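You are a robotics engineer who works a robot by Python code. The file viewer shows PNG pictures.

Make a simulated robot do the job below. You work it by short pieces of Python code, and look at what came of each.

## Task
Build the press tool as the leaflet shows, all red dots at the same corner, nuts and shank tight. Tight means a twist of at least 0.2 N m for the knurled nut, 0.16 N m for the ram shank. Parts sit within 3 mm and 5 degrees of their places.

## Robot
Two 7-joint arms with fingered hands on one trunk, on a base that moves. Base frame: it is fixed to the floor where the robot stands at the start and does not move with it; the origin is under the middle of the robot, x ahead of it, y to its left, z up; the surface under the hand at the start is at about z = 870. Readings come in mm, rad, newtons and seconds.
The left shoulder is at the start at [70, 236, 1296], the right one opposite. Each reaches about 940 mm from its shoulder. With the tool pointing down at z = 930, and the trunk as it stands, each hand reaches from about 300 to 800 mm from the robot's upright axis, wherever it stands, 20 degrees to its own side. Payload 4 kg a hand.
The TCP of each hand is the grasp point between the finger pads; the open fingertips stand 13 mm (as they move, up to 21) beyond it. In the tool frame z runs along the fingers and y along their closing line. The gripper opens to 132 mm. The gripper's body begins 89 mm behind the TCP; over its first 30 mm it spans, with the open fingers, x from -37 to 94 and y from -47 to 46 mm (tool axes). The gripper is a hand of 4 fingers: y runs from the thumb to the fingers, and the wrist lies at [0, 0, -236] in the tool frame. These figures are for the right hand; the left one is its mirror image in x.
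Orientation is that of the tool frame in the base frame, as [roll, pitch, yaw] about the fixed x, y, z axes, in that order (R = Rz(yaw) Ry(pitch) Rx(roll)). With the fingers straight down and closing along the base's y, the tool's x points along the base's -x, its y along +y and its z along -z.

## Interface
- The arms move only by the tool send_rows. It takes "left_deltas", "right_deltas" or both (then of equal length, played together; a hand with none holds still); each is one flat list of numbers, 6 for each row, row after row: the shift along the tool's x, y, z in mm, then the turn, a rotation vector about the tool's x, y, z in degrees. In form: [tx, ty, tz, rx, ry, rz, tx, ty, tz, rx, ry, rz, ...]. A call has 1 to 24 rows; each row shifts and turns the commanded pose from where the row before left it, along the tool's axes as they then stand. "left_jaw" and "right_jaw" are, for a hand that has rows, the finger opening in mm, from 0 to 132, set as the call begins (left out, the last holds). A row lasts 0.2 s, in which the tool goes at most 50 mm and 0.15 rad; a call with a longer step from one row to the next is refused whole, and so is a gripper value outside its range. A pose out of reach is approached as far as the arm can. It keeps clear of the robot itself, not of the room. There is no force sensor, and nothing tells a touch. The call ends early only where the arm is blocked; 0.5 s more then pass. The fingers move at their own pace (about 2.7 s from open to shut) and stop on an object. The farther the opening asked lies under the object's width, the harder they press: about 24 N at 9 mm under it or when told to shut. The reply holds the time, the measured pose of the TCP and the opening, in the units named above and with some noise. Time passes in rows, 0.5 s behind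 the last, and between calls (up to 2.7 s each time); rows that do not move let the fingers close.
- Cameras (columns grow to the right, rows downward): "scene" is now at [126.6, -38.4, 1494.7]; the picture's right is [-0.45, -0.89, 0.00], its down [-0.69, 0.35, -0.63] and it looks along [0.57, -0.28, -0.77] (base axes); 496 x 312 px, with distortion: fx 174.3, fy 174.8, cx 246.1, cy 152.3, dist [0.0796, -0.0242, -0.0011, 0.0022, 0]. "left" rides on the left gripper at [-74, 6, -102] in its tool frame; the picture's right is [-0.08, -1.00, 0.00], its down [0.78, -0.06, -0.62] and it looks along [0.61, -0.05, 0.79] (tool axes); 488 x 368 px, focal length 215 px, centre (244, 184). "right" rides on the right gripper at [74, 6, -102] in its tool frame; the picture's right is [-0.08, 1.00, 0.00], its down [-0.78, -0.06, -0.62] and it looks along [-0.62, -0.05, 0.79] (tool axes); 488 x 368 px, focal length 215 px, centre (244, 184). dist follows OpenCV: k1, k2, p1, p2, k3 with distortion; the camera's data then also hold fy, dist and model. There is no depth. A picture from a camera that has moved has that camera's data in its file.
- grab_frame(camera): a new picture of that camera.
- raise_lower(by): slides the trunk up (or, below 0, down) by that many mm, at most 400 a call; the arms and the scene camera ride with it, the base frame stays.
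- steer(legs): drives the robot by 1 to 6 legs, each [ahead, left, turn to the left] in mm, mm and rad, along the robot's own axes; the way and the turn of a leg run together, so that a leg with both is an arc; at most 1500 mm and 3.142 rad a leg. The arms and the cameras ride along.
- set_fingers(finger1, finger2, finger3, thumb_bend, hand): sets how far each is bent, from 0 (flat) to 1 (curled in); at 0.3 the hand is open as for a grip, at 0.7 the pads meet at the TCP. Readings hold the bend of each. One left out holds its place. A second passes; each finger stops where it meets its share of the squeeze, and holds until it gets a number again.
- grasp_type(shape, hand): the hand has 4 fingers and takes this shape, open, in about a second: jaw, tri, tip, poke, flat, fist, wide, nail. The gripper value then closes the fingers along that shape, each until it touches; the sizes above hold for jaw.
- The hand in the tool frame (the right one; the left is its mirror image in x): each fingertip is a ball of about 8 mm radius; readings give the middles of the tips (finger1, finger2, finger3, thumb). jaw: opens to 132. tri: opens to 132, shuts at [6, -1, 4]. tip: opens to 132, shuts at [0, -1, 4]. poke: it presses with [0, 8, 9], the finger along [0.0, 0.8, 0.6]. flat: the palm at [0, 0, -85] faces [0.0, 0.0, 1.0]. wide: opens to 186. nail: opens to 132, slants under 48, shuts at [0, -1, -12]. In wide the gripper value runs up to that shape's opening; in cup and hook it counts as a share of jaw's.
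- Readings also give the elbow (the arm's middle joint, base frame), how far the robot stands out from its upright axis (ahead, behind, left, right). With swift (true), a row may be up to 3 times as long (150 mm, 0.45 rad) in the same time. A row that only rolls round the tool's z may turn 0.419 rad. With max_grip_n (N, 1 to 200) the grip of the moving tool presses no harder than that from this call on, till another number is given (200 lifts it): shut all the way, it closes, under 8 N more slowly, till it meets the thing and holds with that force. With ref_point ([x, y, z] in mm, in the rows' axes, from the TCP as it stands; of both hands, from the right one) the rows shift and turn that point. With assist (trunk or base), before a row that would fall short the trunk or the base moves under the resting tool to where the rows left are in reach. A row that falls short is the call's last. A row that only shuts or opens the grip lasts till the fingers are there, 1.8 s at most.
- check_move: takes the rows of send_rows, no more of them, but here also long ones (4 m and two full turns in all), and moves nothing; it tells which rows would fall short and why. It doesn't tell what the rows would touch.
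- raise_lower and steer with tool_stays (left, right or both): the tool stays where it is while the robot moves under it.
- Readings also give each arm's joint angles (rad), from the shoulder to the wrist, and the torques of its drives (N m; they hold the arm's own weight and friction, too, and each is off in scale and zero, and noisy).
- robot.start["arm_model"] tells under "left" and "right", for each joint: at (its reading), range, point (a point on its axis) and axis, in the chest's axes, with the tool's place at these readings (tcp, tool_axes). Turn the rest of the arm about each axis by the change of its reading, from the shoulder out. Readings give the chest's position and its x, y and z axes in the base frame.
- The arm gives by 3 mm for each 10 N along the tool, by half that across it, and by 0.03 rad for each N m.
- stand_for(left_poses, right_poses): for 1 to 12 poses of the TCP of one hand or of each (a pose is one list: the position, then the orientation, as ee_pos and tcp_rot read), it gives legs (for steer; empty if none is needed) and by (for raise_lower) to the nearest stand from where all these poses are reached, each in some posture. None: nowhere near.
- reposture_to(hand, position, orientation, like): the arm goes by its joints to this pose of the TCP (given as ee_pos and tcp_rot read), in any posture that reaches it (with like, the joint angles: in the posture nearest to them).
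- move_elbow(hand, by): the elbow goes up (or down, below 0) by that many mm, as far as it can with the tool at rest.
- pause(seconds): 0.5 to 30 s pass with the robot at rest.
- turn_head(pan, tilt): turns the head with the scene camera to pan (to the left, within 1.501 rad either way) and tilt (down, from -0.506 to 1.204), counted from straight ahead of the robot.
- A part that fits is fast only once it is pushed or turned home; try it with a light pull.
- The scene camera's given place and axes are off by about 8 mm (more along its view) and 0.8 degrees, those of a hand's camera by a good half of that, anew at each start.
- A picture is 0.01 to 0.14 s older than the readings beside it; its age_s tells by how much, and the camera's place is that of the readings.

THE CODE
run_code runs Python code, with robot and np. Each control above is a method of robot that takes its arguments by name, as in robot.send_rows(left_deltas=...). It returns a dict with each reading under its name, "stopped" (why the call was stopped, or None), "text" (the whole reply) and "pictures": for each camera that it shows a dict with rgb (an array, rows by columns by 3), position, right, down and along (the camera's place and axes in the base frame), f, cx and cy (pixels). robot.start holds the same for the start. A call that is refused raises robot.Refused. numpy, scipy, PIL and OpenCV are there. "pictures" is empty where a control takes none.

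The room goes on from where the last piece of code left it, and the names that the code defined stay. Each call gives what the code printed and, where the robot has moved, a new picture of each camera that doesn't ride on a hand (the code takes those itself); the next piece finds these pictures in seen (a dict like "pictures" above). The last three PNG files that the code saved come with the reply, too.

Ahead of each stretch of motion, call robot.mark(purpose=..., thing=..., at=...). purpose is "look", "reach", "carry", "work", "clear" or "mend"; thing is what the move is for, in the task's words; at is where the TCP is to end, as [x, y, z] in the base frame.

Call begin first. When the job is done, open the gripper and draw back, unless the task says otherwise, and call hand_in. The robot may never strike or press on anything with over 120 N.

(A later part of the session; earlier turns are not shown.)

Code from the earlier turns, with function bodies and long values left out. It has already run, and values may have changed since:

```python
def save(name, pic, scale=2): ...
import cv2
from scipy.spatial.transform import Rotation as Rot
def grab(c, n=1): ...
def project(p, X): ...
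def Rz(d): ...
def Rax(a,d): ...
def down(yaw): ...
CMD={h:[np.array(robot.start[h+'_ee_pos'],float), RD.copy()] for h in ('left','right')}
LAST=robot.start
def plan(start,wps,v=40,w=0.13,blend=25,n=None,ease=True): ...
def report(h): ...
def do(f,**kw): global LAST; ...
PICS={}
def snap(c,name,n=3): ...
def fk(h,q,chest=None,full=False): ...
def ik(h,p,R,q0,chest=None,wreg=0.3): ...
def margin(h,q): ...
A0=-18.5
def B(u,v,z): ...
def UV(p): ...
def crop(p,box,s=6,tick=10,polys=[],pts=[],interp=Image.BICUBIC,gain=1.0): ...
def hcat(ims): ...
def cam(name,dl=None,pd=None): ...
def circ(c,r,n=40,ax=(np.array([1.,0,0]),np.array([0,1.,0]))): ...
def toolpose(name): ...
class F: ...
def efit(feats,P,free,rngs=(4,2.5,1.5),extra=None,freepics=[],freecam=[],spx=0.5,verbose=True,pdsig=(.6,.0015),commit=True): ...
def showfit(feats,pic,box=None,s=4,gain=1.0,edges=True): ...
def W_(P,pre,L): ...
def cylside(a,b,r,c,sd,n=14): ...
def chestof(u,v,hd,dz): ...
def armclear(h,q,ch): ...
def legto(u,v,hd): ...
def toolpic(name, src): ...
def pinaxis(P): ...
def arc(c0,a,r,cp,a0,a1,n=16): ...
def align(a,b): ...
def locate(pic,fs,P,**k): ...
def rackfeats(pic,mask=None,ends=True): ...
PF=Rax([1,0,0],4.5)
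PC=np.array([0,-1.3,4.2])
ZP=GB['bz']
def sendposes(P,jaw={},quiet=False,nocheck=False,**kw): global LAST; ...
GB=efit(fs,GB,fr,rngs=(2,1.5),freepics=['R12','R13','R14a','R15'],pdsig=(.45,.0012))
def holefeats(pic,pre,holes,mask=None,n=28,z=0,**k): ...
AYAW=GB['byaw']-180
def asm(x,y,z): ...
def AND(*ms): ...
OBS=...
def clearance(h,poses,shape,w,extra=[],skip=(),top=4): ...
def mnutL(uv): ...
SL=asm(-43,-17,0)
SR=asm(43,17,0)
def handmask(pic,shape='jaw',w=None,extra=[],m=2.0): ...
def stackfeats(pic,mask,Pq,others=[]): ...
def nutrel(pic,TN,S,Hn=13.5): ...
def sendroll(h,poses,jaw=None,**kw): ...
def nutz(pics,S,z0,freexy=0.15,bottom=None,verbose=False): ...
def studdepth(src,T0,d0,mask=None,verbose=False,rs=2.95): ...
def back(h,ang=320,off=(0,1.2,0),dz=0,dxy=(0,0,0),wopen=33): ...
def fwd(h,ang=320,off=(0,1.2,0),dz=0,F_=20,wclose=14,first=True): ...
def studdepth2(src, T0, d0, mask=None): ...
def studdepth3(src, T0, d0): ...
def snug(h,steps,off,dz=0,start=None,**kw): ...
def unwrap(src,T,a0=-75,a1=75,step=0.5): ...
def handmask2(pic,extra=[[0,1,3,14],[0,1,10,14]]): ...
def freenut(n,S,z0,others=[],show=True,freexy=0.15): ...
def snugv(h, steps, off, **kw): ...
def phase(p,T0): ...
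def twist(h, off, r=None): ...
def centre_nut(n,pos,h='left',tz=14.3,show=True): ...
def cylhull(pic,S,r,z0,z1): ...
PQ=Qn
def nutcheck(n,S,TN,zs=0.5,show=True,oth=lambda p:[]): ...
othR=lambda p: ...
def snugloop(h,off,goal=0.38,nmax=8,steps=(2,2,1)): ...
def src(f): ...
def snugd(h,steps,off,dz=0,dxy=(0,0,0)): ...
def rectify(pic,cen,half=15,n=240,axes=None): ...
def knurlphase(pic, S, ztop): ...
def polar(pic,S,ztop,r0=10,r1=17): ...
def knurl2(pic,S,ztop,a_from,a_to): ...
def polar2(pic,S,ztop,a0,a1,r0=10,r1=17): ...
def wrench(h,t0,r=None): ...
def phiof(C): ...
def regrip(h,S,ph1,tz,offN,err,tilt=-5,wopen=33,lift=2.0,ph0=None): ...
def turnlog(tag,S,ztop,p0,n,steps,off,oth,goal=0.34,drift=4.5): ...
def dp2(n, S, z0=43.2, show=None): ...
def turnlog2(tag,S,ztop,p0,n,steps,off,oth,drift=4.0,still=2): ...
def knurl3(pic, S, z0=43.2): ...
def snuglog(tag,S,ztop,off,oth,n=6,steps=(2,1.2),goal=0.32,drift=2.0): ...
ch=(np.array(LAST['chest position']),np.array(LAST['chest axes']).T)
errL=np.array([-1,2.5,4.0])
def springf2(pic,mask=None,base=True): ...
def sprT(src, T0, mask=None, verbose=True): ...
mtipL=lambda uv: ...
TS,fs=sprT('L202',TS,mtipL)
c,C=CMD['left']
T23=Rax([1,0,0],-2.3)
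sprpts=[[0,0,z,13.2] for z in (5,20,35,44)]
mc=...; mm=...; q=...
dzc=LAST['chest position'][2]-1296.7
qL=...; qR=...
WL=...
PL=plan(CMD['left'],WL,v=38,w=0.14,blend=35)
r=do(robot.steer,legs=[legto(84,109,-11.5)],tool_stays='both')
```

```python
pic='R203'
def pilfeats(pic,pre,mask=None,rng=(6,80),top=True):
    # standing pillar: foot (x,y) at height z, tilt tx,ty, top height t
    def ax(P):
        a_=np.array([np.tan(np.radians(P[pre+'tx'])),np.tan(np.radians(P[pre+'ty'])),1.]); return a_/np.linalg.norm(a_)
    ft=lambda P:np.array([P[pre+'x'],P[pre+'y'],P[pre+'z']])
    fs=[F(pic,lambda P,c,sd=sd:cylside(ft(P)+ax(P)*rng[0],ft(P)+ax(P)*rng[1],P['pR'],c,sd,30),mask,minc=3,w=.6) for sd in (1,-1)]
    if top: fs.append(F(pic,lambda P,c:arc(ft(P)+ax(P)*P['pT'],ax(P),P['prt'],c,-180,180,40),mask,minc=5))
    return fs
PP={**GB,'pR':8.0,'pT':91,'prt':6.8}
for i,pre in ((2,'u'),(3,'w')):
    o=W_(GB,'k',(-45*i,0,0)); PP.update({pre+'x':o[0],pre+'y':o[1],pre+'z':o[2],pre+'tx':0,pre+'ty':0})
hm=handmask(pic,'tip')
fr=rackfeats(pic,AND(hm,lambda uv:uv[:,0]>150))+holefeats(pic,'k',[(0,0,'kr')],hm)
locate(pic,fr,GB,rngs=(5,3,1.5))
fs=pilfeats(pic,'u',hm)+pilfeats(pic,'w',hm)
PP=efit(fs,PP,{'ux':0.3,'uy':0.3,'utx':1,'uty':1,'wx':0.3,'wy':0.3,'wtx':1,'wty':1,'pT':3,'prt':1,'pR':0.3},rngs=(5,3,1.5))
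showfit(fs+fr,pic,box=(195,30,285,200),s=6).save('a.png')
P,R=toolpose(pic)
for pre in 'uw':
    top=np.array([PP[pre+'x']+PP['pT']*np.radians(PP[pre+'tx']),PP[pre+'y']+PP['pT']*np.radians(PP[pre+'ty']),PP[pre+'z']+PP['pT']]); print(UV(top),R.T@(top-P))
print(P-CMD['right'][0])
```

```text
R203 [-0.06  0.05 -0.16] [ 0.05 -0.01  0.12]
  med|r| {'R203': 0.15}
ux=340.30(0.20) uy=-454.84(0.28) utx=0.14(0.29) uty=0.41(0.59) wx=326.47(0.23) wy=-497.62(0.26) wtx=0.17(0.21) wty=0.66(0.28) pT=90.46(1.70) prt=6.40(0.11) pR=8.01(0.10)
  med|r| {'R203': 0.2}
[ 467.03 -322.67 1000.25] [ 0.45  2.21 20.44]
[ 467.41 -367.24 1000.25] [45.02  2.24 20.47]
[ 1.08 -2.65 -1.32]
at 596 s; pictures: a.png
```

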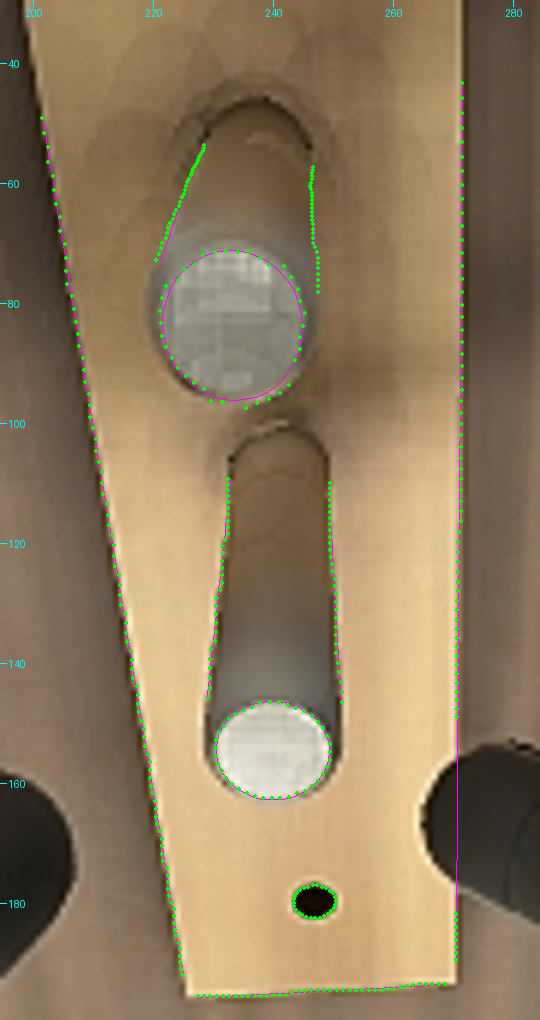

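```python
print(PF,PC,LAST['right_fingertips'])
c,C=CMD['right']; P,R=toolpose('R203')
top=np.array([PP['ux'],PP['uy'],1001.0])+[0.2,0.2,0]
C2=C@Rax([1,0,0],-2.5); R2=R@Rax([1,0,0],-2.5)
tgt=top-[0,0,14.5]-R2@np.array([0,-0.5,4.5]); d=tgt-P; print(d)
robot.mark(purpose='reach',thing='guide pillar',at=[float(x) for x in tgt])
sendposes({'right':plan((c,C),[(c+d*[1,1,0.3],C2),(c+d,C2)],v=9,blend=3)},{'right':30})
snap('right','R204'); pic='R204'; hm=handmask(pic,'tip')
fr=rackfeats(pic,AND(hm,lambda uv:uv[:,0]>150),ends=False)+pilfeats(pic,'w',hm,top=False)
PP.update(utx=0,uty=0,wtx=0,wty=0,pT=91.3)
fs=pilfeats(pic,'u',hm)+pilfeats(pic,'w',hm)+pilfeats('R203','u',handmask('R203','tip'))+pilfeats('R203','w',handmask('R203','tip'))+rackfeats(pic,AND(hm,lambda uv:uv[:,0]>150),ends=False)
PP=efit(fs,PP,{'ux':0.3,'uy':0.3,'utx':.3,'uty':.3,'wx':0.3,'wy':0.3,'wtx':.3,'wty':.3,'pT':3,'prt':1},freepics=[pic],pdsig=(1.0,.003),rngs=(5,3,1.5))
P,R=toolpose(pic)
for pre in 'u':
    top=np.array([PP[pre+'x']+PP['pT']*np.radians(PP[pre+'tx']),PP[pre+'y']+PP['pT']*np.radians(PP[pre+'ty']),PP[pre+'z']+PP['pT']]); print(UV(top),R.T@(top-[0,0,14.5]-P))
showfit(fs,pic,box=(185,30,295,215),s=5).save('a.png'); print(LAST['right_fingertips'])
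```

```text
[[ 1.    0.    0.  ]
 [ 0.    1.   -0.08]
 [ 0.    0.08  1.  ]] [ 0.  -1.3  4.2] [[23.1, 102.9, -13.2], [0.4, 26.0, 5.0], [-22.8, 103.0, -12.4], [-0.1, -28.0, 4.1]]
[ -2.6   -0.09 -29.66]
right t=597.9 pos [ 340.1 -453.4  991.6] err [ 1.  -1.5 -0.7] roterr [ 0.16 -0.06  0.33] w 29.9 q [ 1.78  0.97 -2.22  1.87 -1.12  0.01 -0.92] tau [13.59, -3.76, 9.99, -0.02, 0.01, -0.08, -0.06]
ux=340.28(0.16) uy=-454.92(0.25) utx=-0.11(0.13) uty=-0.11(0.22) wx=326.54(0.18) wy=-497.49(0.21) wtx=0.02(0.13) wty=0.37(0.15) pT=92.27(0.65) prt=6.36(0.05)
  R204 [-0.21  0.05 -1.1 ] [-0.01  0.06  0.03]
  med|r| {'R203': 0.22, 'R204': 0.16}
[ 466.93 -323.66 1002.06] [ 1.89 -0.75  3.52]
[[23.0, 99.3, -9.3], [-0.1, 23.4, 5.0], [-23.2, 98.0, -8.9], [-0.3, -24.8, 4.7]]
at 598 s; pictures: scene, a.png
```

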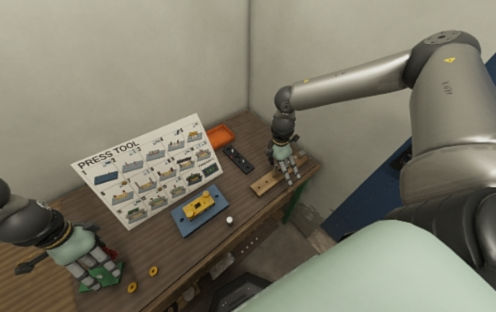

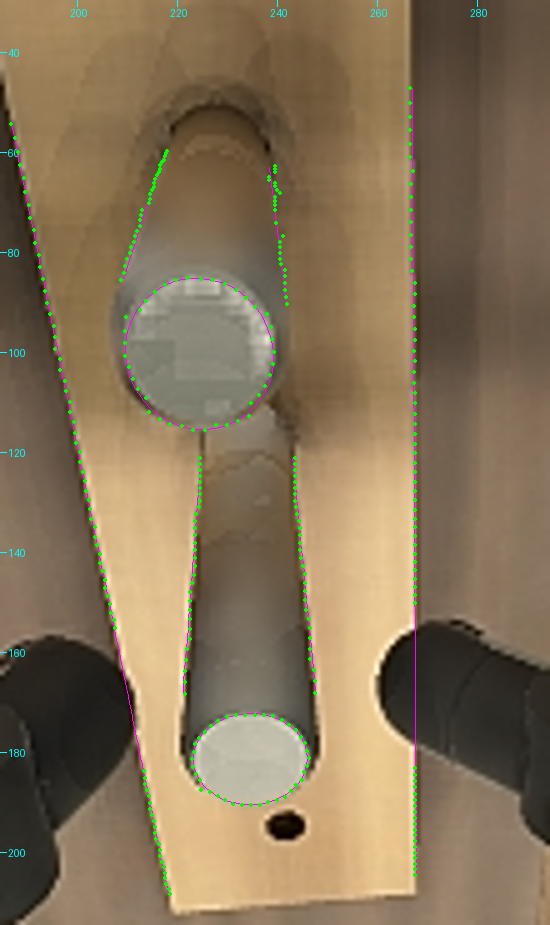

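```python
def pilintool(pic,pre,others='w',z=14.5):
    hm=handmask(pic,'tip')
    fs=pilfeats(pic,pre,hm)+sum([pilfeats(pic,o_,hm) for o_ in others],[])+rackfeats(pic,AND(hm,lambda uv:uv[:,0]>150),ends=False)
    locate(pic,fs,PP,rngs=(5,3,1.5),verbose=False); P,R=toolpose(pic)
    top=np.array([PP[pre+'x']+PP['pT']*np.radians(PP[pre+'tx']),PP[pre+'y']+PP['pT']*np.radians(PP[pre+'ty']),PP[pre+'z']+PP['pT']])
    return R.T@(top-[0,0,z]-P),fs
c,C=CMD['right']
sendposes({'right':[(c+C@[1.6,0.2,0],C)]*2},{},quiet=True)
snap('right','R205'); o,fs=pilintool('R205','u'); print(o)
if abs(o[0])<0.6 and abs(o[1]+0.9)<1.2:
    c,C=CMD['right']
    robot.mark(purpose='carry',thing='guide pillar',at=[float(x) for x in c+[0,0,45]])
    sendposes({'right':[(c,C)]*6},{'right':0},max_grip_n=14); print(LAST['right_fingertips'])
    sendposes({'right':[(c+[0,0,z],C) for z in (3,9,17,26,35,42,46)]},{}); print(LAST['right_fingertips'])
    snap('right','R206'); save('a.png',PICS['R206'])
```

```text
[ 0.3  -0.07  3.29]
right t=600.9 pos [ 339.4 -455.2  991.9] err [ 1.  -1.8 -0.4] roterr [ 0.16 -0.06  0.33] w 11.9 q [ 1.74  0.98 -2.17  1.85 -1.14 -0.01 -0.94] tau [14.14, -3.12, 11.06, 0.29, -0.06, -0.04, 0.0]
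[[23.0, 79.6, 3.4], [-0.1, 12.9, 3.8], [-22.7, 87.6, -0.1], [0.0, -14.6, 3.4]]
right t=602.7 pos [ 339.6 -455.5 1038.4] err [ 1.2 -2.1  0.1] roterr [ 0.16 -0.06  0.33] w 11.8 q [ 1.83  1.02 -2.13  1.91 -1.24  0.04 -0.92] tau [13.76, -3.89, 11.7, -0.2, -0.15, 0.02, 0.0]
[[23.0, 77.2, 3.6], [-0.1, 12.9, 3.8], [-23.2, 78.1, 4.1], [0.0, -14.6, 3.4]]
at 603 s; pictures: scene, a.png
```

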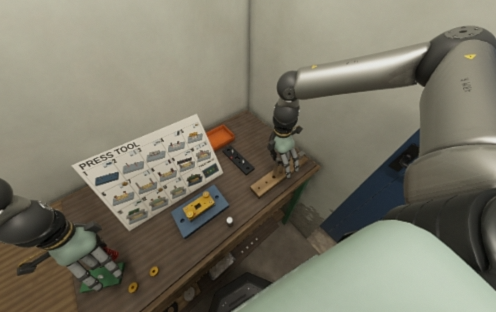

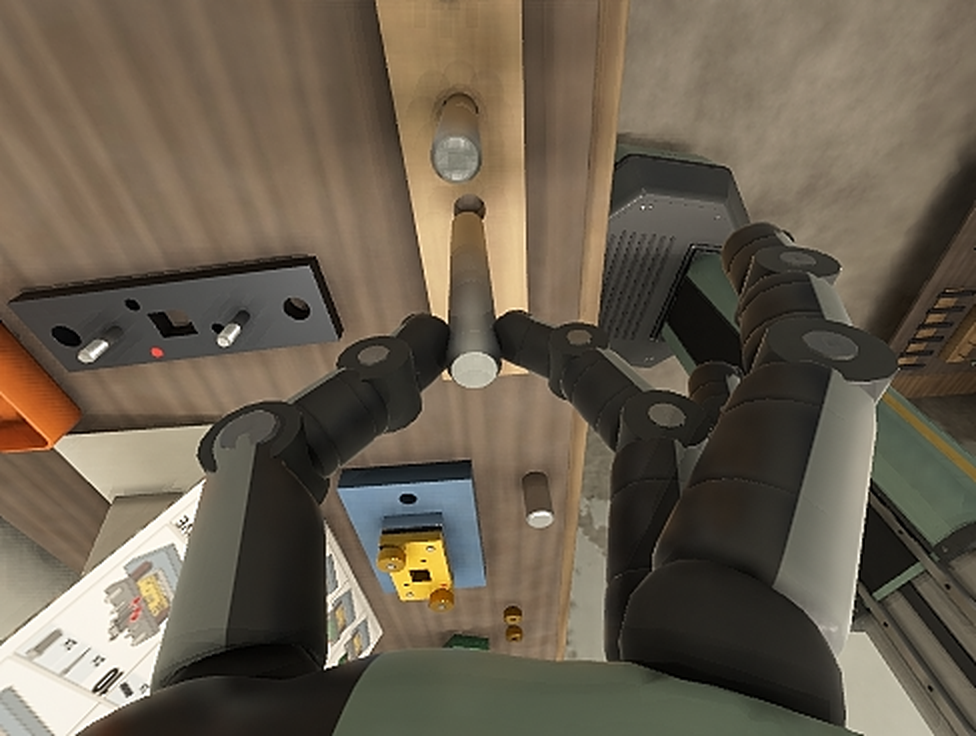

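```python
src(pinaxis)
def rodT(src_,T0,free,mask=None,verbose=True,s0=28):
    t=toolpic('t'+src_,src_); top=lambda P:np.array([P['x'],P['y'],P['z']]); ax=lambda P:Rot.from_rotvec(np.radians([P['a'],P['b'],0])).apply([0,0,1.])
    fs=[F(t,lambda P,c,sd=sd:cylside(top(P)+ax(P)*s0,top(P)+ax(P)*(P['H']-4),8.0,c,sd,40),mask,minc=3,w=.6) for sd in (1,-1)]
    fs.append(F(t,lambda P,c:arc(top(P),ax(P),6.36,c,-180,180,40),mask,minc=5))
    fs.append(F(t,lambda P,c:arc(top(P)+ax(P)*(P['H']-P['ch']),ax(P),8.0,c,-60,60,20),mask,minc=3))
    return efit(fs,T0,free,rngs=(4,2.5,1.5),verbose=verbose),fs
P,R=toolpose('R206'); v=R.T@[0,0,-1.]; print(np.degrees([-v[1],v[0]]))
TP={'x':0.3,'y':-0.2,'z':-11.2,'a':np.degrees(-v[1]),'b':np.degrees(v[0]),'H':114,'ch':3}
TP,fs=rodT('R206',TP,{'x':0.5,'y':2,'z':0.5,'a':2,'b':0.2,'H':10})
hcat([showfit(fs,'tR206',box=(210,85,265,200),s=7),crop(PICS['R206'],(210,85,265,200),7,gain=1.3)]).save('a.png')
```

```text
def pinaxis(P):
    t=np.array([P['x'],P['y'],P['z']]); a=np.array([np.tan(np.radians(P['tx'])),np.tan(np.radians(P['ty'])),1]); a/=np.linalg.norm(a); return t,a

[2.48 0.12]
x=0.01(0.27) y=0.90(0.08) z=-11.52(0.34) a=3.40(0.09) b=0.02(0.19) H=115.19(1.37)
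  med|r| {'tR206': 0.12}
at 603 s; pictures: a.png
```

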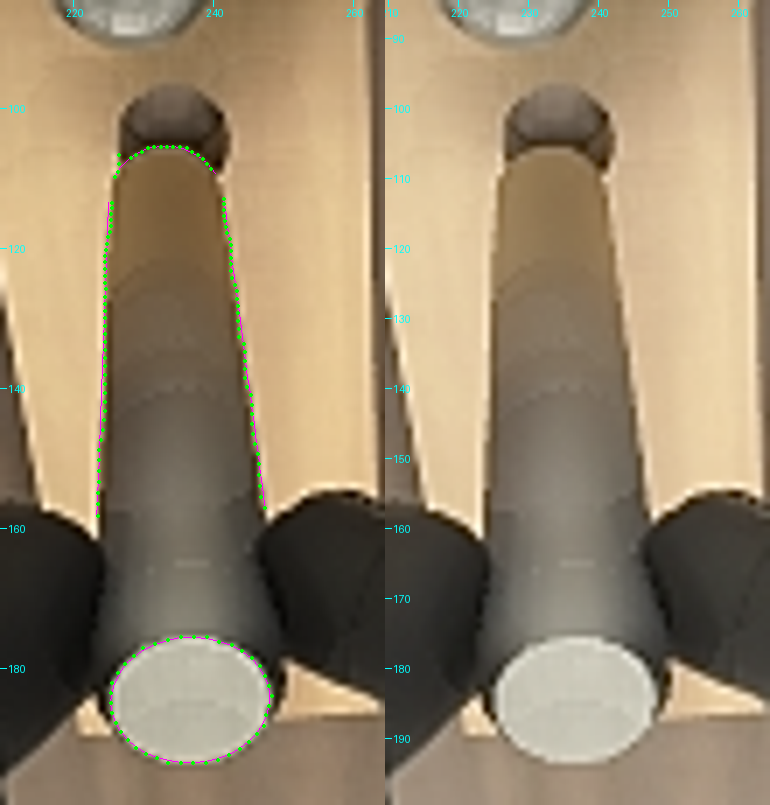

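```python
OBS.pop('pil1',None)
HL=asm(-78,0,0); HR=asm(78,0,0)
def rodax(T): return Rot.from_rotvec(np.radians([T['a'],T['b'],0])).apply([0,0,1.])
def rodpose(T,hole,phi,gap,H=None):
    a_=rodax(T); R=down(A0+phi)@align(a_,[0,0,1]); tip=np.array([T['x'],T['y'],T['z']])+a_*(T['H'] if H is None else H)
    return (np.array(hole)+[0,0,gap]-R@tip,R)
errR=np.array([0,-2.5,0.])
p,Rr=rodpose(TP,HL,90,8); c,C=CMD['right']
W=[(B(490,-270,1068),C),(B(540,30,1070),Rr),(p-errR+[0,0,45],Rr),(p-errR,Rr)]
PR=plan((c,C),W,v=36,blend=25); print(len(PR))
pilpts=[[0,-z*0.059,z,8.2] for z in (20,40,60,80,96)]
clearance('right',[(p+errR,R) for p,R in PR],'tip',12,extra=pilpts)
robot.mark(purpose='carry',thing='guide pillar',at=[float(x) for x in p])
sendposes({'right':PR},{})
snap('right','R207'); snap('left','L207'); save('a.png',PICS['R207']); crop(PICS['L207'],(190,190,300,320),7).save('b.png')
```

```text
15
   clr base 7 at row 14 part [0, -6, 96]
   clr nutL 13 at row 11 part [0, -6, 96]
   clr stack 15 at row 13 part [0, -6, 96]
   clr studL 16 at row 11 part [0, -6, 96]
right t=606.6 pos [ 545.7  -86.  1014.3] err [-1.9  0.  -1.1] roterr [-0.16 -0.23  0.44] w 11.8 q [ 1.66 -0.08 -1.96  1.49 -1.19  0.17 -0.2 ] tau [17.53, 1.65, 11.54, -0.52, -0.04, 0.02, 0.01]
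at 607 s; pictures: scene, a.png, b.png
```

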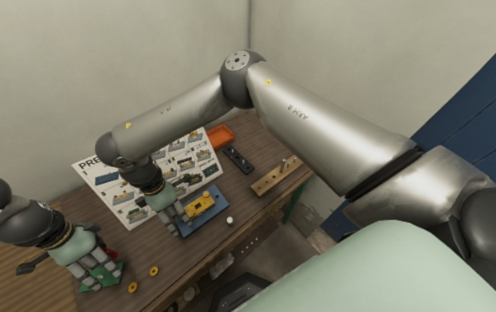

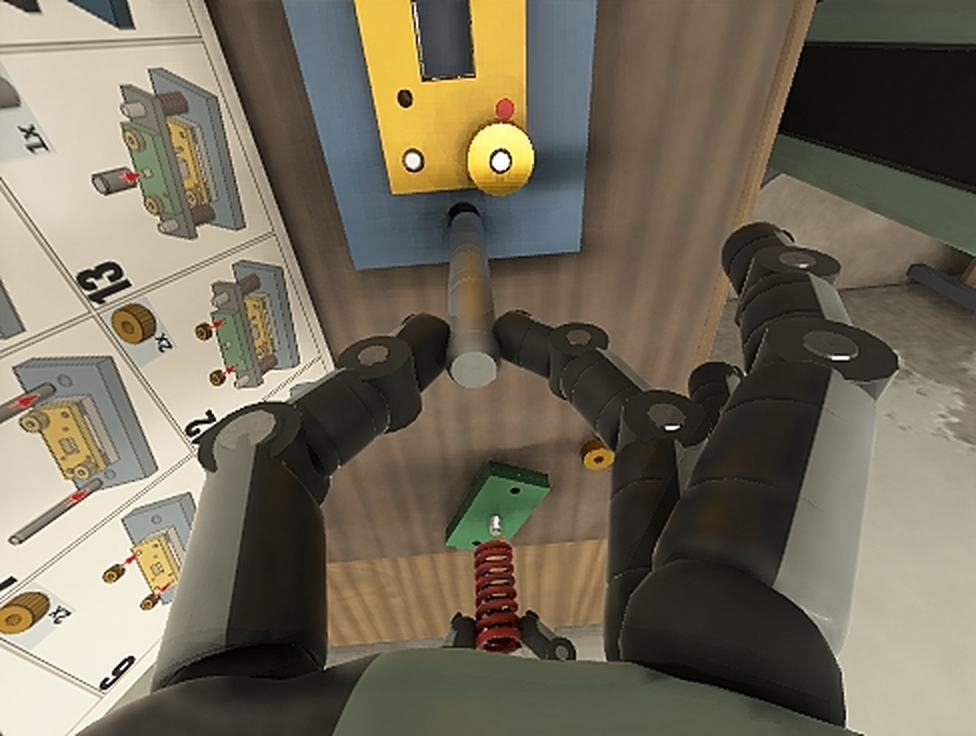

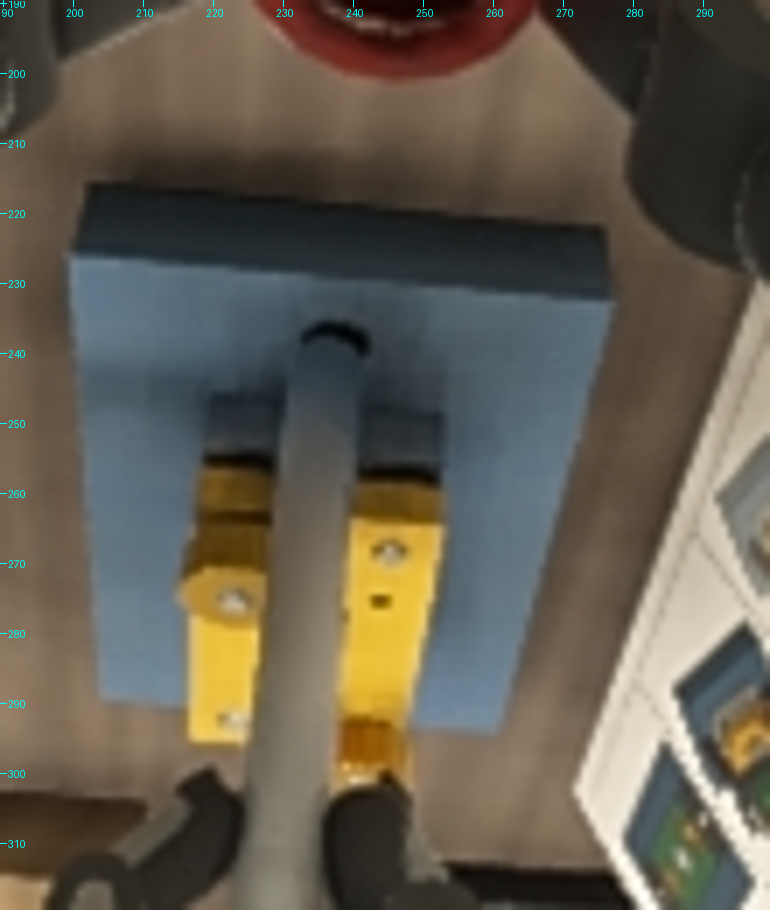

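```python
def rodW(pic,mask,rng,top=False,tip=True):
    tp=lambda P:np.array([P['x'],P['y'],P['z']]); ax=lambda P:np.array([np.tan(np.radians(P['tx'])),np.tan(np.radians(P['ty'])),1.])/np.linalg.norm([np.tan(np.radians(P['tx'])),np.tan(np.radians(P['ty'])),1.])
    fs=[F(pic,lambda P,c,sd=sd:cylside(tp(P)+ax(P)*rng[0],tp(P)+ax(P)*rng[1],8.0,c,sd,40),mask,minc=3,w=.6) for sd in (1,-1)]
    if top: fs.append(F(pic,lambda P,c:arc(tp(P)+ax(P)*P['H'],ax(P),6.36,c,-180,180,40),mask,minc=5))
    if tip:
        def tipf(P,c):
            w_=c-tp(P); cs=abs(w_@ax(P))/np.linalg.norm(w_); sn=np.sqrt(1-cs*cs)
            if 6.36*cs>8*cs-P['ch']*sn: return arc(tp(P),ax(P),6.36,c,-55,55,16)
            return arc(tp(P)+ax(P)*P['ch'],ax(P),8.0,c,-55,55,16)
        fs.append(F(pic,tipf,mask,minc=3))
    return fs
def pilcheck(n,T,hole,hs,useL=True,others=lambda p:[],freeH=0.01,show=True):
    pr,pl='R'+n,'L'+n; P,R=toolpose(pr); a_=-(R@rodax(T)); tip=P+R@(np.array([T['x'],T['y'],T['z']])+rodax(T)*T['H'])
    Q={**PQ,'x':tip[0],'y':tip[1],'z':tip[2],'tx':np.degrees(a_[0]),'ty':np.degrees(a_[1]),'H':T['H'],'ch':T['ch']}
    hull=lambda p:[cv2.convexHull(project(cam(p),np.vstack([circ(tip+a_*s_,8.3,16) for s_ in (0,T['H'])])).astype(np.float32)),cylhull(p,SL,13,30,44),cylhull(p,SR,13,30,44)]+others(p)
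    hm=handmask(pr,'tip'); fb=stackfeats(pr,hm,PQ,hull(pr)); locate(pr,fb,PQ,rngs=(4,2.5,1.5),verbose=False)
    fs=fb+rodW(pr,hm,(4,85),top=True); pics=[pr]
    if useL:
        ml=lambda uv:(uv[:,1]>205)&(uv[:,1]<300)&(uv[:,0]>172)&(uv[:,0]<300)
        fl=stackfeats(pl,ml,PQ,hull(pl)); locate(pl,fl,PQ,rngs=(4,2.5,1.5),verbose=False); fs+=fl+rodW(pl,ml,(4,80)); pics.append(pl)
    P,R=toolpose(pr); a_=-(R@rodax(T)); tip=P+R@(np.array([T['x'],T['y'],T['z']])+rodax(T)*T['H']); Q.update(x=tip[0],y=tip[1],z=tip[2])
    def ex(Q):
        ax_=np.array([np.radians(Q['tx']),np.radians(Q['ty']),1.]); t_=R.T@(np.array([Q['x'],Q['y'],Q['z']])+ax_/np.linalg.norm(ax_)*Q['H']-P)
        return [(t_[2]-T['z'])/0.5,(t_[0]-T['x'])/0.7]
    Q=efit(fs,Q,{'x':3,'y':3,'z':4,'tx':2,'ty':2,'H':freeH},extra=ex,rngs=(4,2.5,1.5),verbose=False)
    tip=np.array([Q['x'],Q['y'],Q['z']]); Ra=Rz(AYAW)
    print('tip rel hole',(Ra.T@(tip-hole)).round(2),'tilt',(Ra.T@[Q['tx'],Q['ty'],0]).round(2)[:2],'H %.1f'%Q['H'],'pos err',(P-CMD['right'][0]).round(1))
    if show:
        ims=[showfit(fs,pr,box=(200,80,270,200),s=6,gain=1.3)]
        if useL: u0,v0=project(cam(pl),tip)[0]; ims.append(showfit(fs,pl,box=(u0-40,v0-25,u0+40,v0+65),s=8,gain=1.3))
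        hcat(ims).save('a.png')
    return Q
Q=pilcheck('207',TP,HL,1,freeH=3)
```

```text
tip rel hole [-1.92 -1.3   4.9 ] tilt [ 0.27 -0.13] H 117.2 pos err [-1.1 -0.6 -1.1]
at 607 s; pictures: a.png
```

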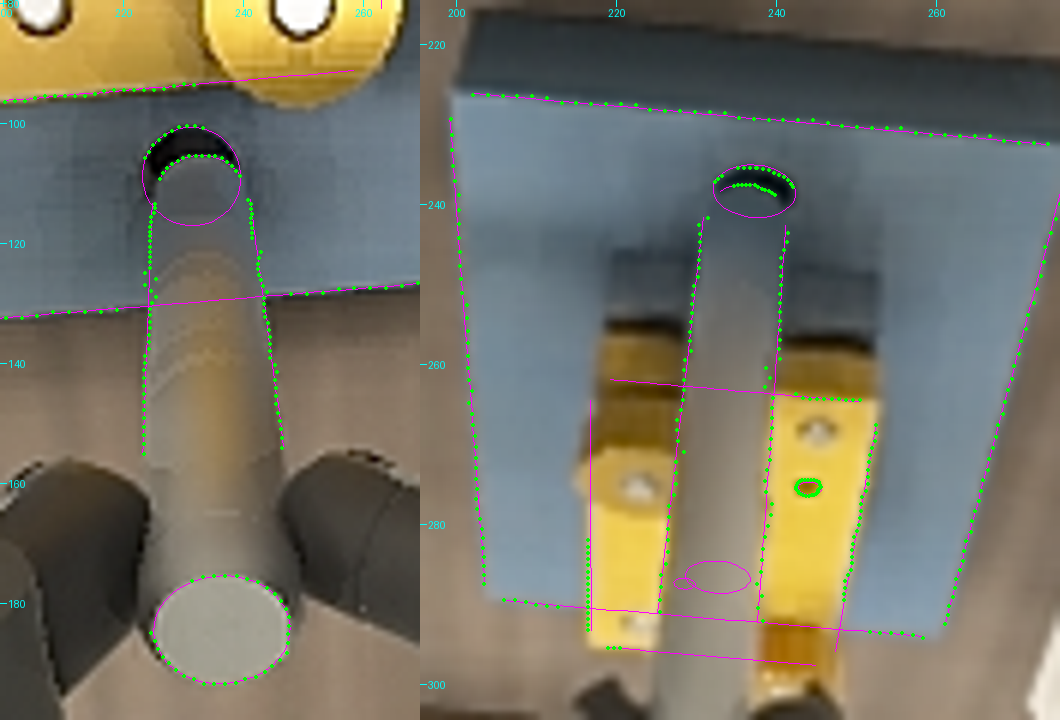

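```python
Q1=pilcheck('207',{**TP,'ch':1.6},HL,1,freeH=3,show=False)
TP.update(H=116.3,ch=2.0)
Q=pilcheck('207',TP,HL,1,freeH=0.5,show=False)
def rodcorr(h,Q,hole,dz,gain=1.0):
    c,C=CMD[h]; tip=np.array([Q['x'],Q['y'],Q['z']]); a_=np.array([np.radians(Q['tx']),np.radians(Q['ty']),1.]); a_/=np.linalg.norm(a_)
    dR=align(a_,[0,0,1.]); t2=tip+gain*(np.array([hole[0],hole[1],tip[2]])-tip)-[0,0,dz]
    return (t2+dR@(c-tip),dR@C)
p,Rr=rodcorr('right',Q,HL,Q['z']-ZP-2.5)
sendposes({'right':plan(CMD['right'],[(p,Rr)],n=3)},{},quiet=True)
snap('right','R208'); snap('left','L208'); Q=pilcheck('208',TP,HL,1,freeH=0.5)
```

```text
tip rel hole [-2.27 -1.3   5.19] tilt [ 0.44 -0.13] H 116.9 pos err [-1.1 -0.6 -1.1]
tip rel hole [-2.08 -1.31  5.41] tilt [ 0.3  -0.12] H 116.6 pos err [-1.1 -0.6 -1.1]
tip rel hole [ 0.36 -0.24  3.14] tilt [0.03 0.35] H 116.4 pos err [-0.8 -1.1 -0.7]
at 608 s; pictures: scene, a.png
```

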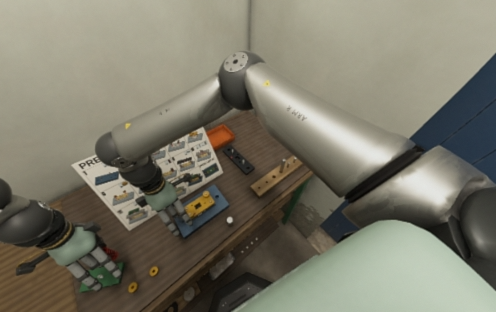

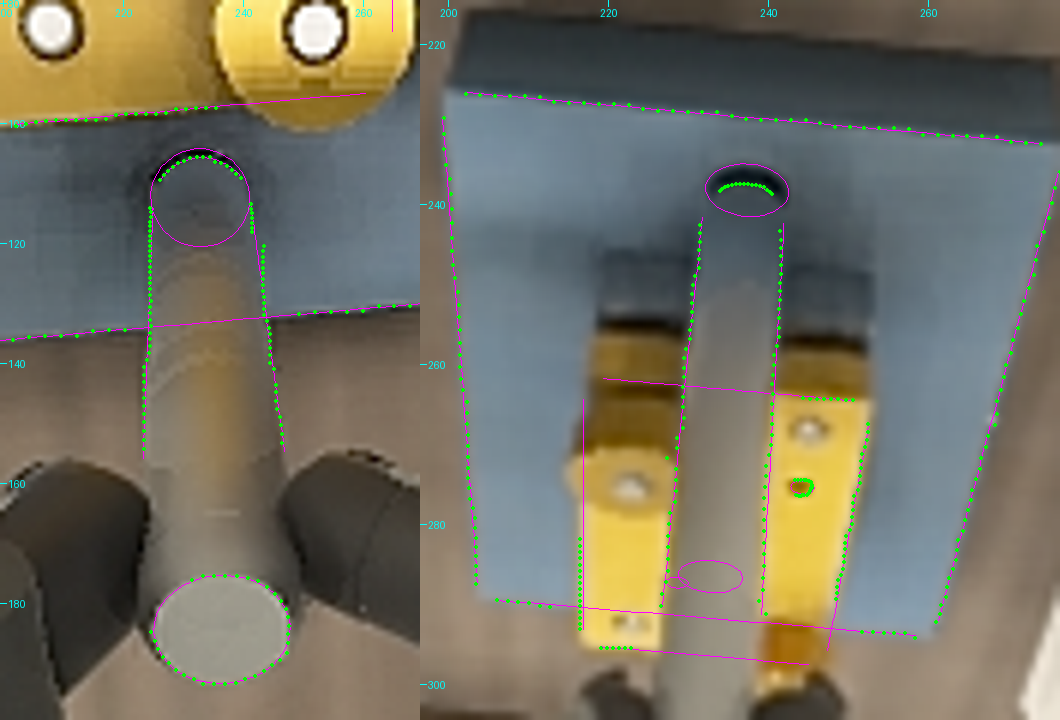

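```python
robot.mark(purpose='work',thing='guide pillar into the left hole',at=[float(x) for x in CMD['right'][0]-[0,0,19]])
p,Rr=rodcorr('right',Q,HL,0,gain=0.6); t0=np.array(LAST['right_joint torques'])
sendposes({'right':[(p-[0,0,z],Rr) for z in (1.5,3.5,6,9,11.5,13)]},{})
print(wrench('right',t0))
def pildepth(n,T,hole,others=lambda p:[]):
    pr='R'+n; hm=handmask(pr,'tip'); fb=stackfeats(pr,hm,PQ,[cylhull(pr,hole,9,0,120),cylhull(pr,SL,13,30,44),cylhull(pr,SR,13,30,44)]+others(pr)); locate(pr,fb,PQ,rngs=(4,2.5,1.5),verbose=False)
    P,R=toolpose(pr); top=P+R@np.array([T['x'],T['y'],T['z']])
    Q={'x':hole[0],'y':hole[1],'z':hole[2],'tx':0,'ty':0,'H':top[2]-hole[2],'ch':2}
    fs=rodW(pr,hm,(4,70),top=True,tip=False)
    Q=efit(fs,Q,{'x':0.2,'y':0.2,'tx':0.6,'ty':1.5,'H':4},rngs=(5,3,1.5),verbose=False)
    tw=np.array([Q['x']+Q['H']*np.radians(Q['tx']),Q['y']+Q['H']*np.radians(Q['ty']),hole[2]+Q['H']])
    print('top above base %.1f'%Q['H'],'by hand %.1f'%(top[2]-hole[2]),'tilt',(Rz(AYAW).T@[Q['tx'],Q['ty'],0]).round(2)[:2],'top in tool',(R.T@(tw-P)).round(1),'pos err',(P-CMD['right'][0]).round(1))
    showfit(fs+fb,pr,box=(190,70,280,210),s=5,gain=1.3).save('a.png'); return Q
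snap('right','R209'); Q=pildepth('209',TP,HL)
```

```text
right t=608.9 pos [ 549.   -87.9 1006.6] err [ 0.8 -0.4  7.1] roterr [-0.04  0.15  0.21] w 14.0 q [ 1.64 -0.09 -1.98  1.45 -1.18  0.17 -0.22] tau [11.29, -0.62, 4.74, 0.51, -0.1, 0.21, -0.05]
[ -2.19  -1.31 -16.25]
top above base 117.2 by hand 114.3 tilt [-0.42  1.1 ] top in tool [  0.3   0.5 -14.4] pos err [ 1.1 -0.4  7. ]
at 609 s; pictures: scene, a.png
```

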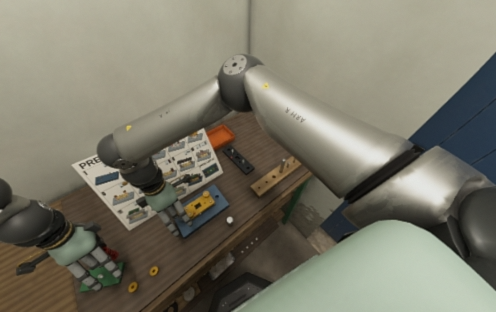

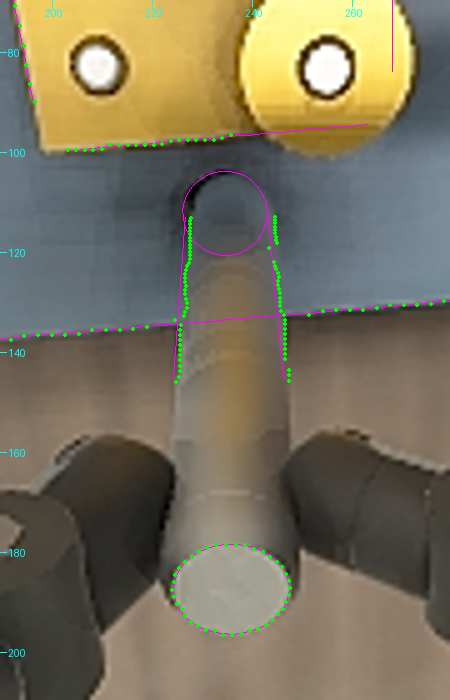

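```python
snap('left','L209',5); PICS['R209']['rgb']=grab('right',6)['rgb']
TP2,fs=rodT('R209',{**TP,'z':-14.4},{'x':0.5,'y':2,'z':1.0,'a':2,'b':1.5})
Q=pilcheck('209',TP2,HL,1,freeH=0.3)
hcat([crop(PICS[n],(215,90,255,135),12,gain=1.8) for n in('R208','R209')]+[crop(PICS['L209'],(222,226,252,271),12,gain=1.8)]).save('b.png')
```

```text
x=0.14(0.32) y=0.46(0.08) z=-14.17(0.40) a=1.74(0.09) b=0.17(0.14)
  med|r| {'tR209': 0.16}
tip rel hole [-0.26 -1.51  0.11] tilt [-0.52  1.72] H 116.5 pos err [ 1.1 -0.4  7. ]
at 609 s; pictures: a.png, b.png
```

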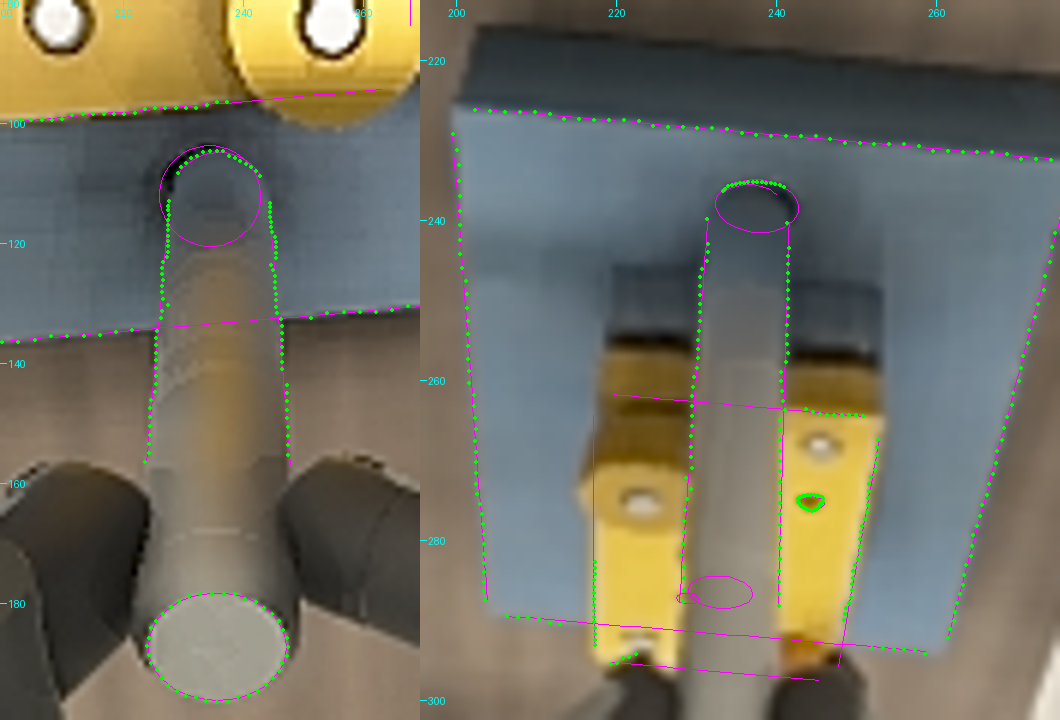

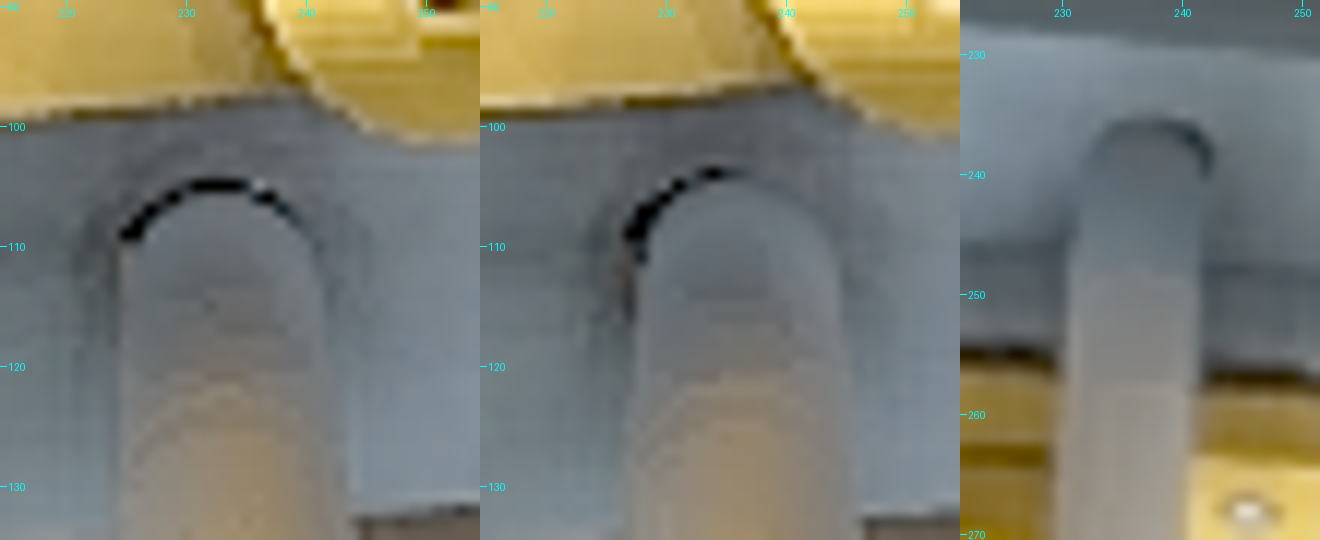

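```python
c,C=CMD['right']
robot.mark(purpose='mend',thing='guide pillar into the left hole',at=[float(x) for x in c+[0,0,10]])
sendposes({'right':[(c+[0,0,z],C) for z in (5,9.5,11,11.8)]},{},quiet=True)
snap('right','R210'); snap('left','L210')
TP2,fs=rodT('R210',TP2,{'x':0.5,'y':2,'z':1.0,'a':2,'b':1.5})
Q=pilcheck('210',TP2,HL,1,freeH=0.3)
```

```text
x=0.55(0.32) y=0.59(0.08) z=-12.84(0.41) a=2.62(0.09) b=-0.58(0.14)
  med|r| {'tR210': 0.18}
tip rel hole [-0.29 -2.5   2.59] tilt [0.  1.1] H 116.4 pos err [-1.1 -0.3 -1.1]
at 610 s; pictures: scene, a.png
```

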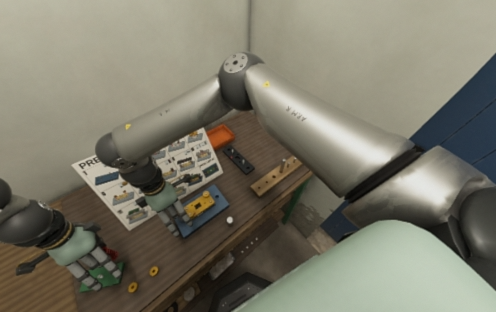

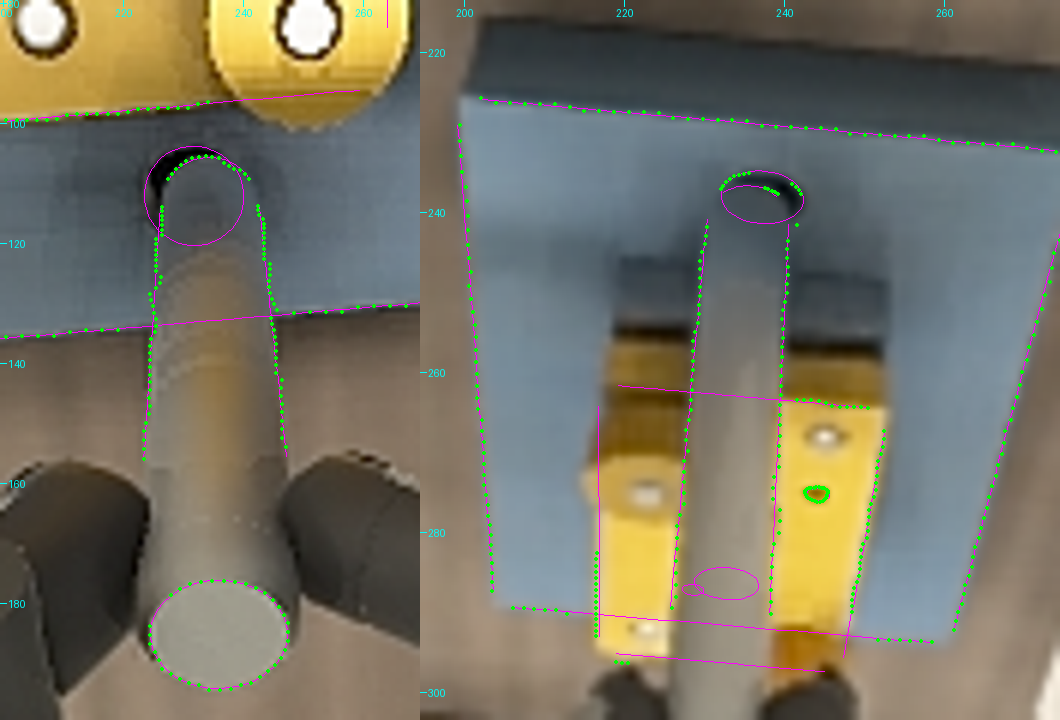

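```python
c,C=CMD['right']; d=HL-np.array([Q['x'],Q['y'],Q['z']]); d[2]=-1.4
sendposes({'right':[(c+d*k,C) for k in (0.6,1)]},{},quiet=True)
snap('right','R211'); snap('left','L211'); Q=pilcheck('211',TP2,HL,1,freeH=0.3)
```

```text
tip rel hole [ 0.73 -0.53  1.78] tilt [0.15 1.13] H 116.4 pos err [-1.9 -1.  -0.7]
at 611 s; pictures: scene, a.png
```

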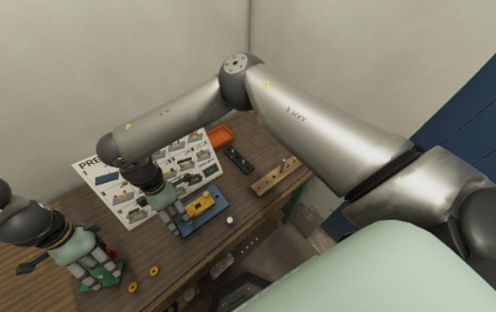

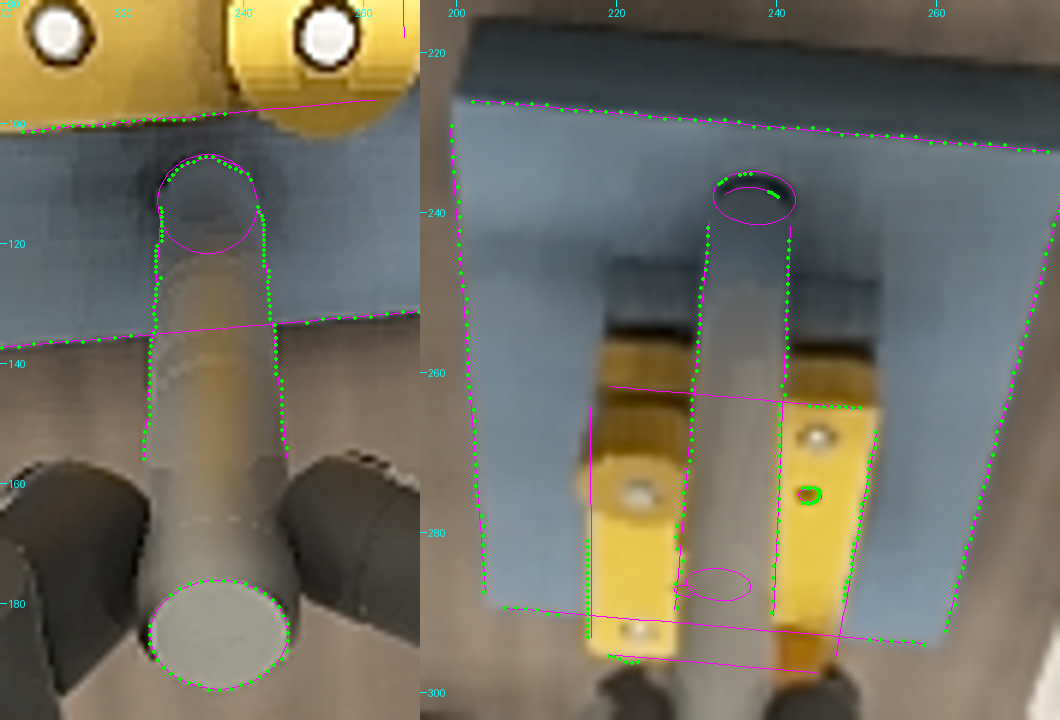

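```python
c,C=CMD['right']; d=Rz(AYAW)@[-0.5,0.8,0]; t0=np.array(LAST['right_joint torques'])
sendposes({'right':[(c+d-[0,0,z],C) for z in (0.5,2,3.5,4.5)]},{},quiet=True); print(wrench('right',t0))
snap('right','R212'); snap('left','L212')
TP2,fs=rodT('R212',TP2,{'x':0.5,'y':2,'z':1.0,'a':2,'b':0.3})
Q=pilcheck('212',TP2,HL,1,freeH=0.3)
```

```text
[-0.18 -0.72  0.07]
x=0.15(0.31) y=0.48(0.08) z=-12.34(0.40) a=2.50(0.09) b=-1.31(0.13)
  med|r| {'tR212': 0.17}
tip rel hole [-1.88  0.41 -3.21] tilt [0.9  1.34] H 116.2 pos err [-1.3 -0.8 -1.2]
at 612 s; pictures: scene, a.png
```

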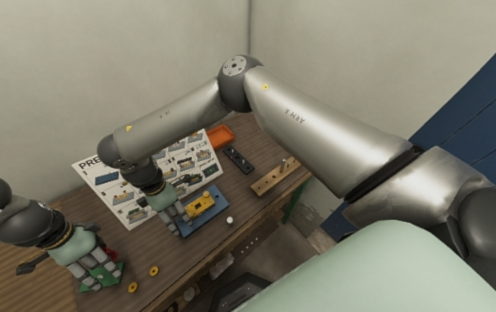

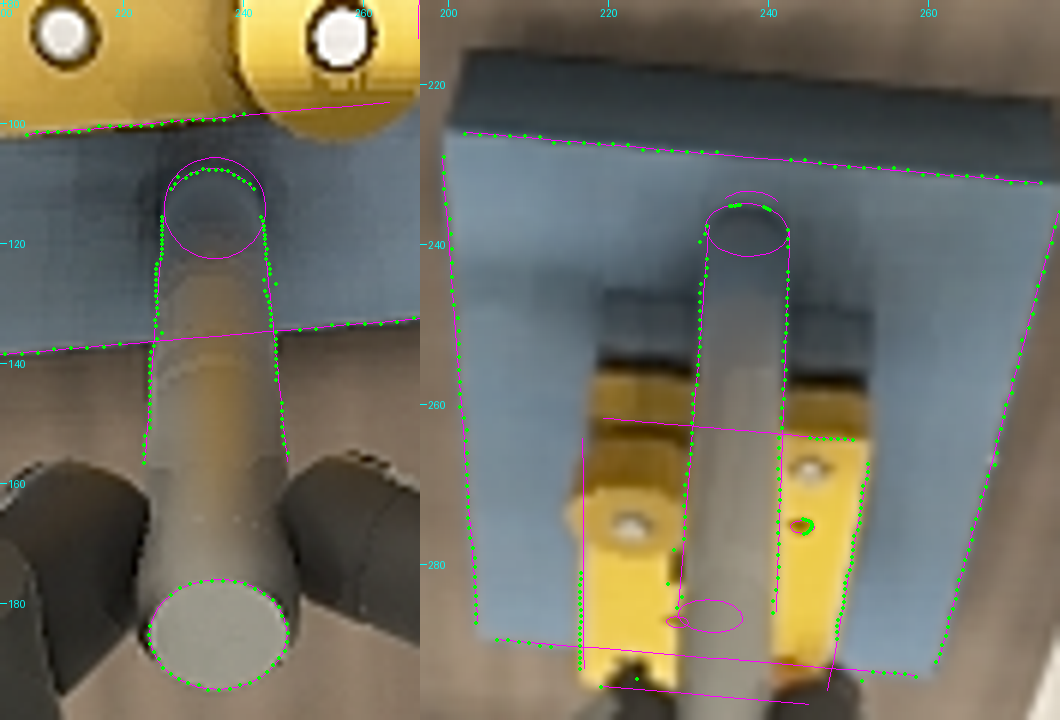

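```python
c,C=CMD['right']; d=Rz(AYAW)@[0.0,-2.4,0]; t0=np.array(LAST['right_joint torques'])
robot.mark(purpose='work',thing='press the guide pillar home',at=[float(x) for x in c-[0,0,13]])
sendposes({'right':[(c+d*k-[0,0,z],C) for k,z in ((0.4,1.5),(0.9,4),(1,7),(1,10),(1,13),(1,15))]},{},quiet=True); print(wrench('right',t0))
snap('right','R213'); Q=pildepth('213',TP2,HL)
```

```text
[ 0.12  1.17 -5.68]
top above base 101.2 by hand 100.5 tilt [0.49 0.15] top in tool [  0.5   0.9 -13. ] pos err [-1.6 -1.4  1.5]
at 613 s; pictures: scene, a.png
```

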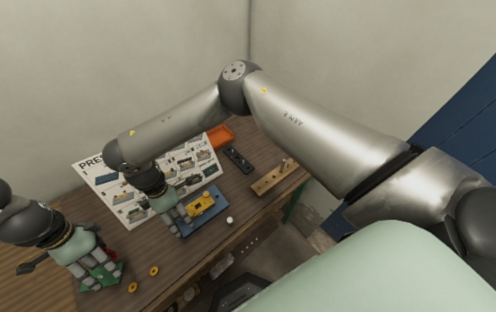

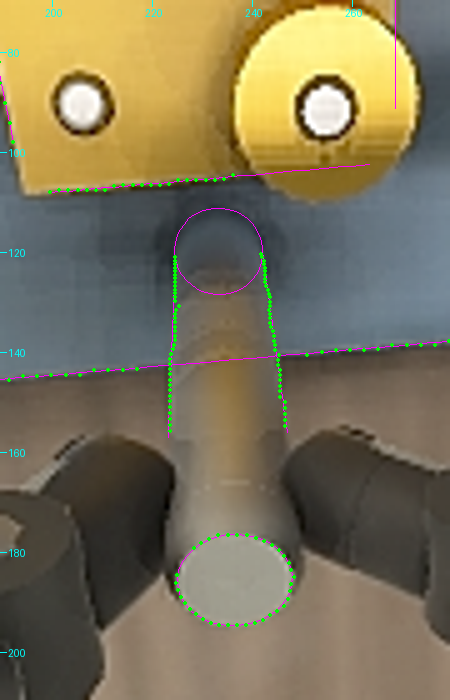

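```python
c,C=CMD['right']
sendposes({'right':[(c-[0,0,z],C) for z in (2,4)]},{},quiet=True); print(wrench('right',t0))
snap('right','R214'); Q=pildepth('214',TP2,HL)
robot.mark(purpose='work',thing='light pull on the guide pillar',at=[float(x) for x in c+[0,0,5]])
sendposes({'right':[(c+[0,0,z],C) for z in (0,3,5)]},{},quiet=True); print(wrench('right',t0))
snap('right','R215'); Q=pildepth('215',TP2,HL)
```

```text
[ -0.17  -0.09 -13.4 ]
top above base 101.1 by hand 99.3 tilt [0.21 0.29] top in tool [  0.6   1.2 -14.1] pos err [-0.8 -1.1  4.4]
[-0.39 -0.54  0.99]
top above base 103.0 by hand 102.8 tilt [-0.4  -0.38] top in tool [  0.2   1.3 -12.5] pos err [-1.4 -0.1 -1.2]
at 615 s; pictures: scene, a.png
```

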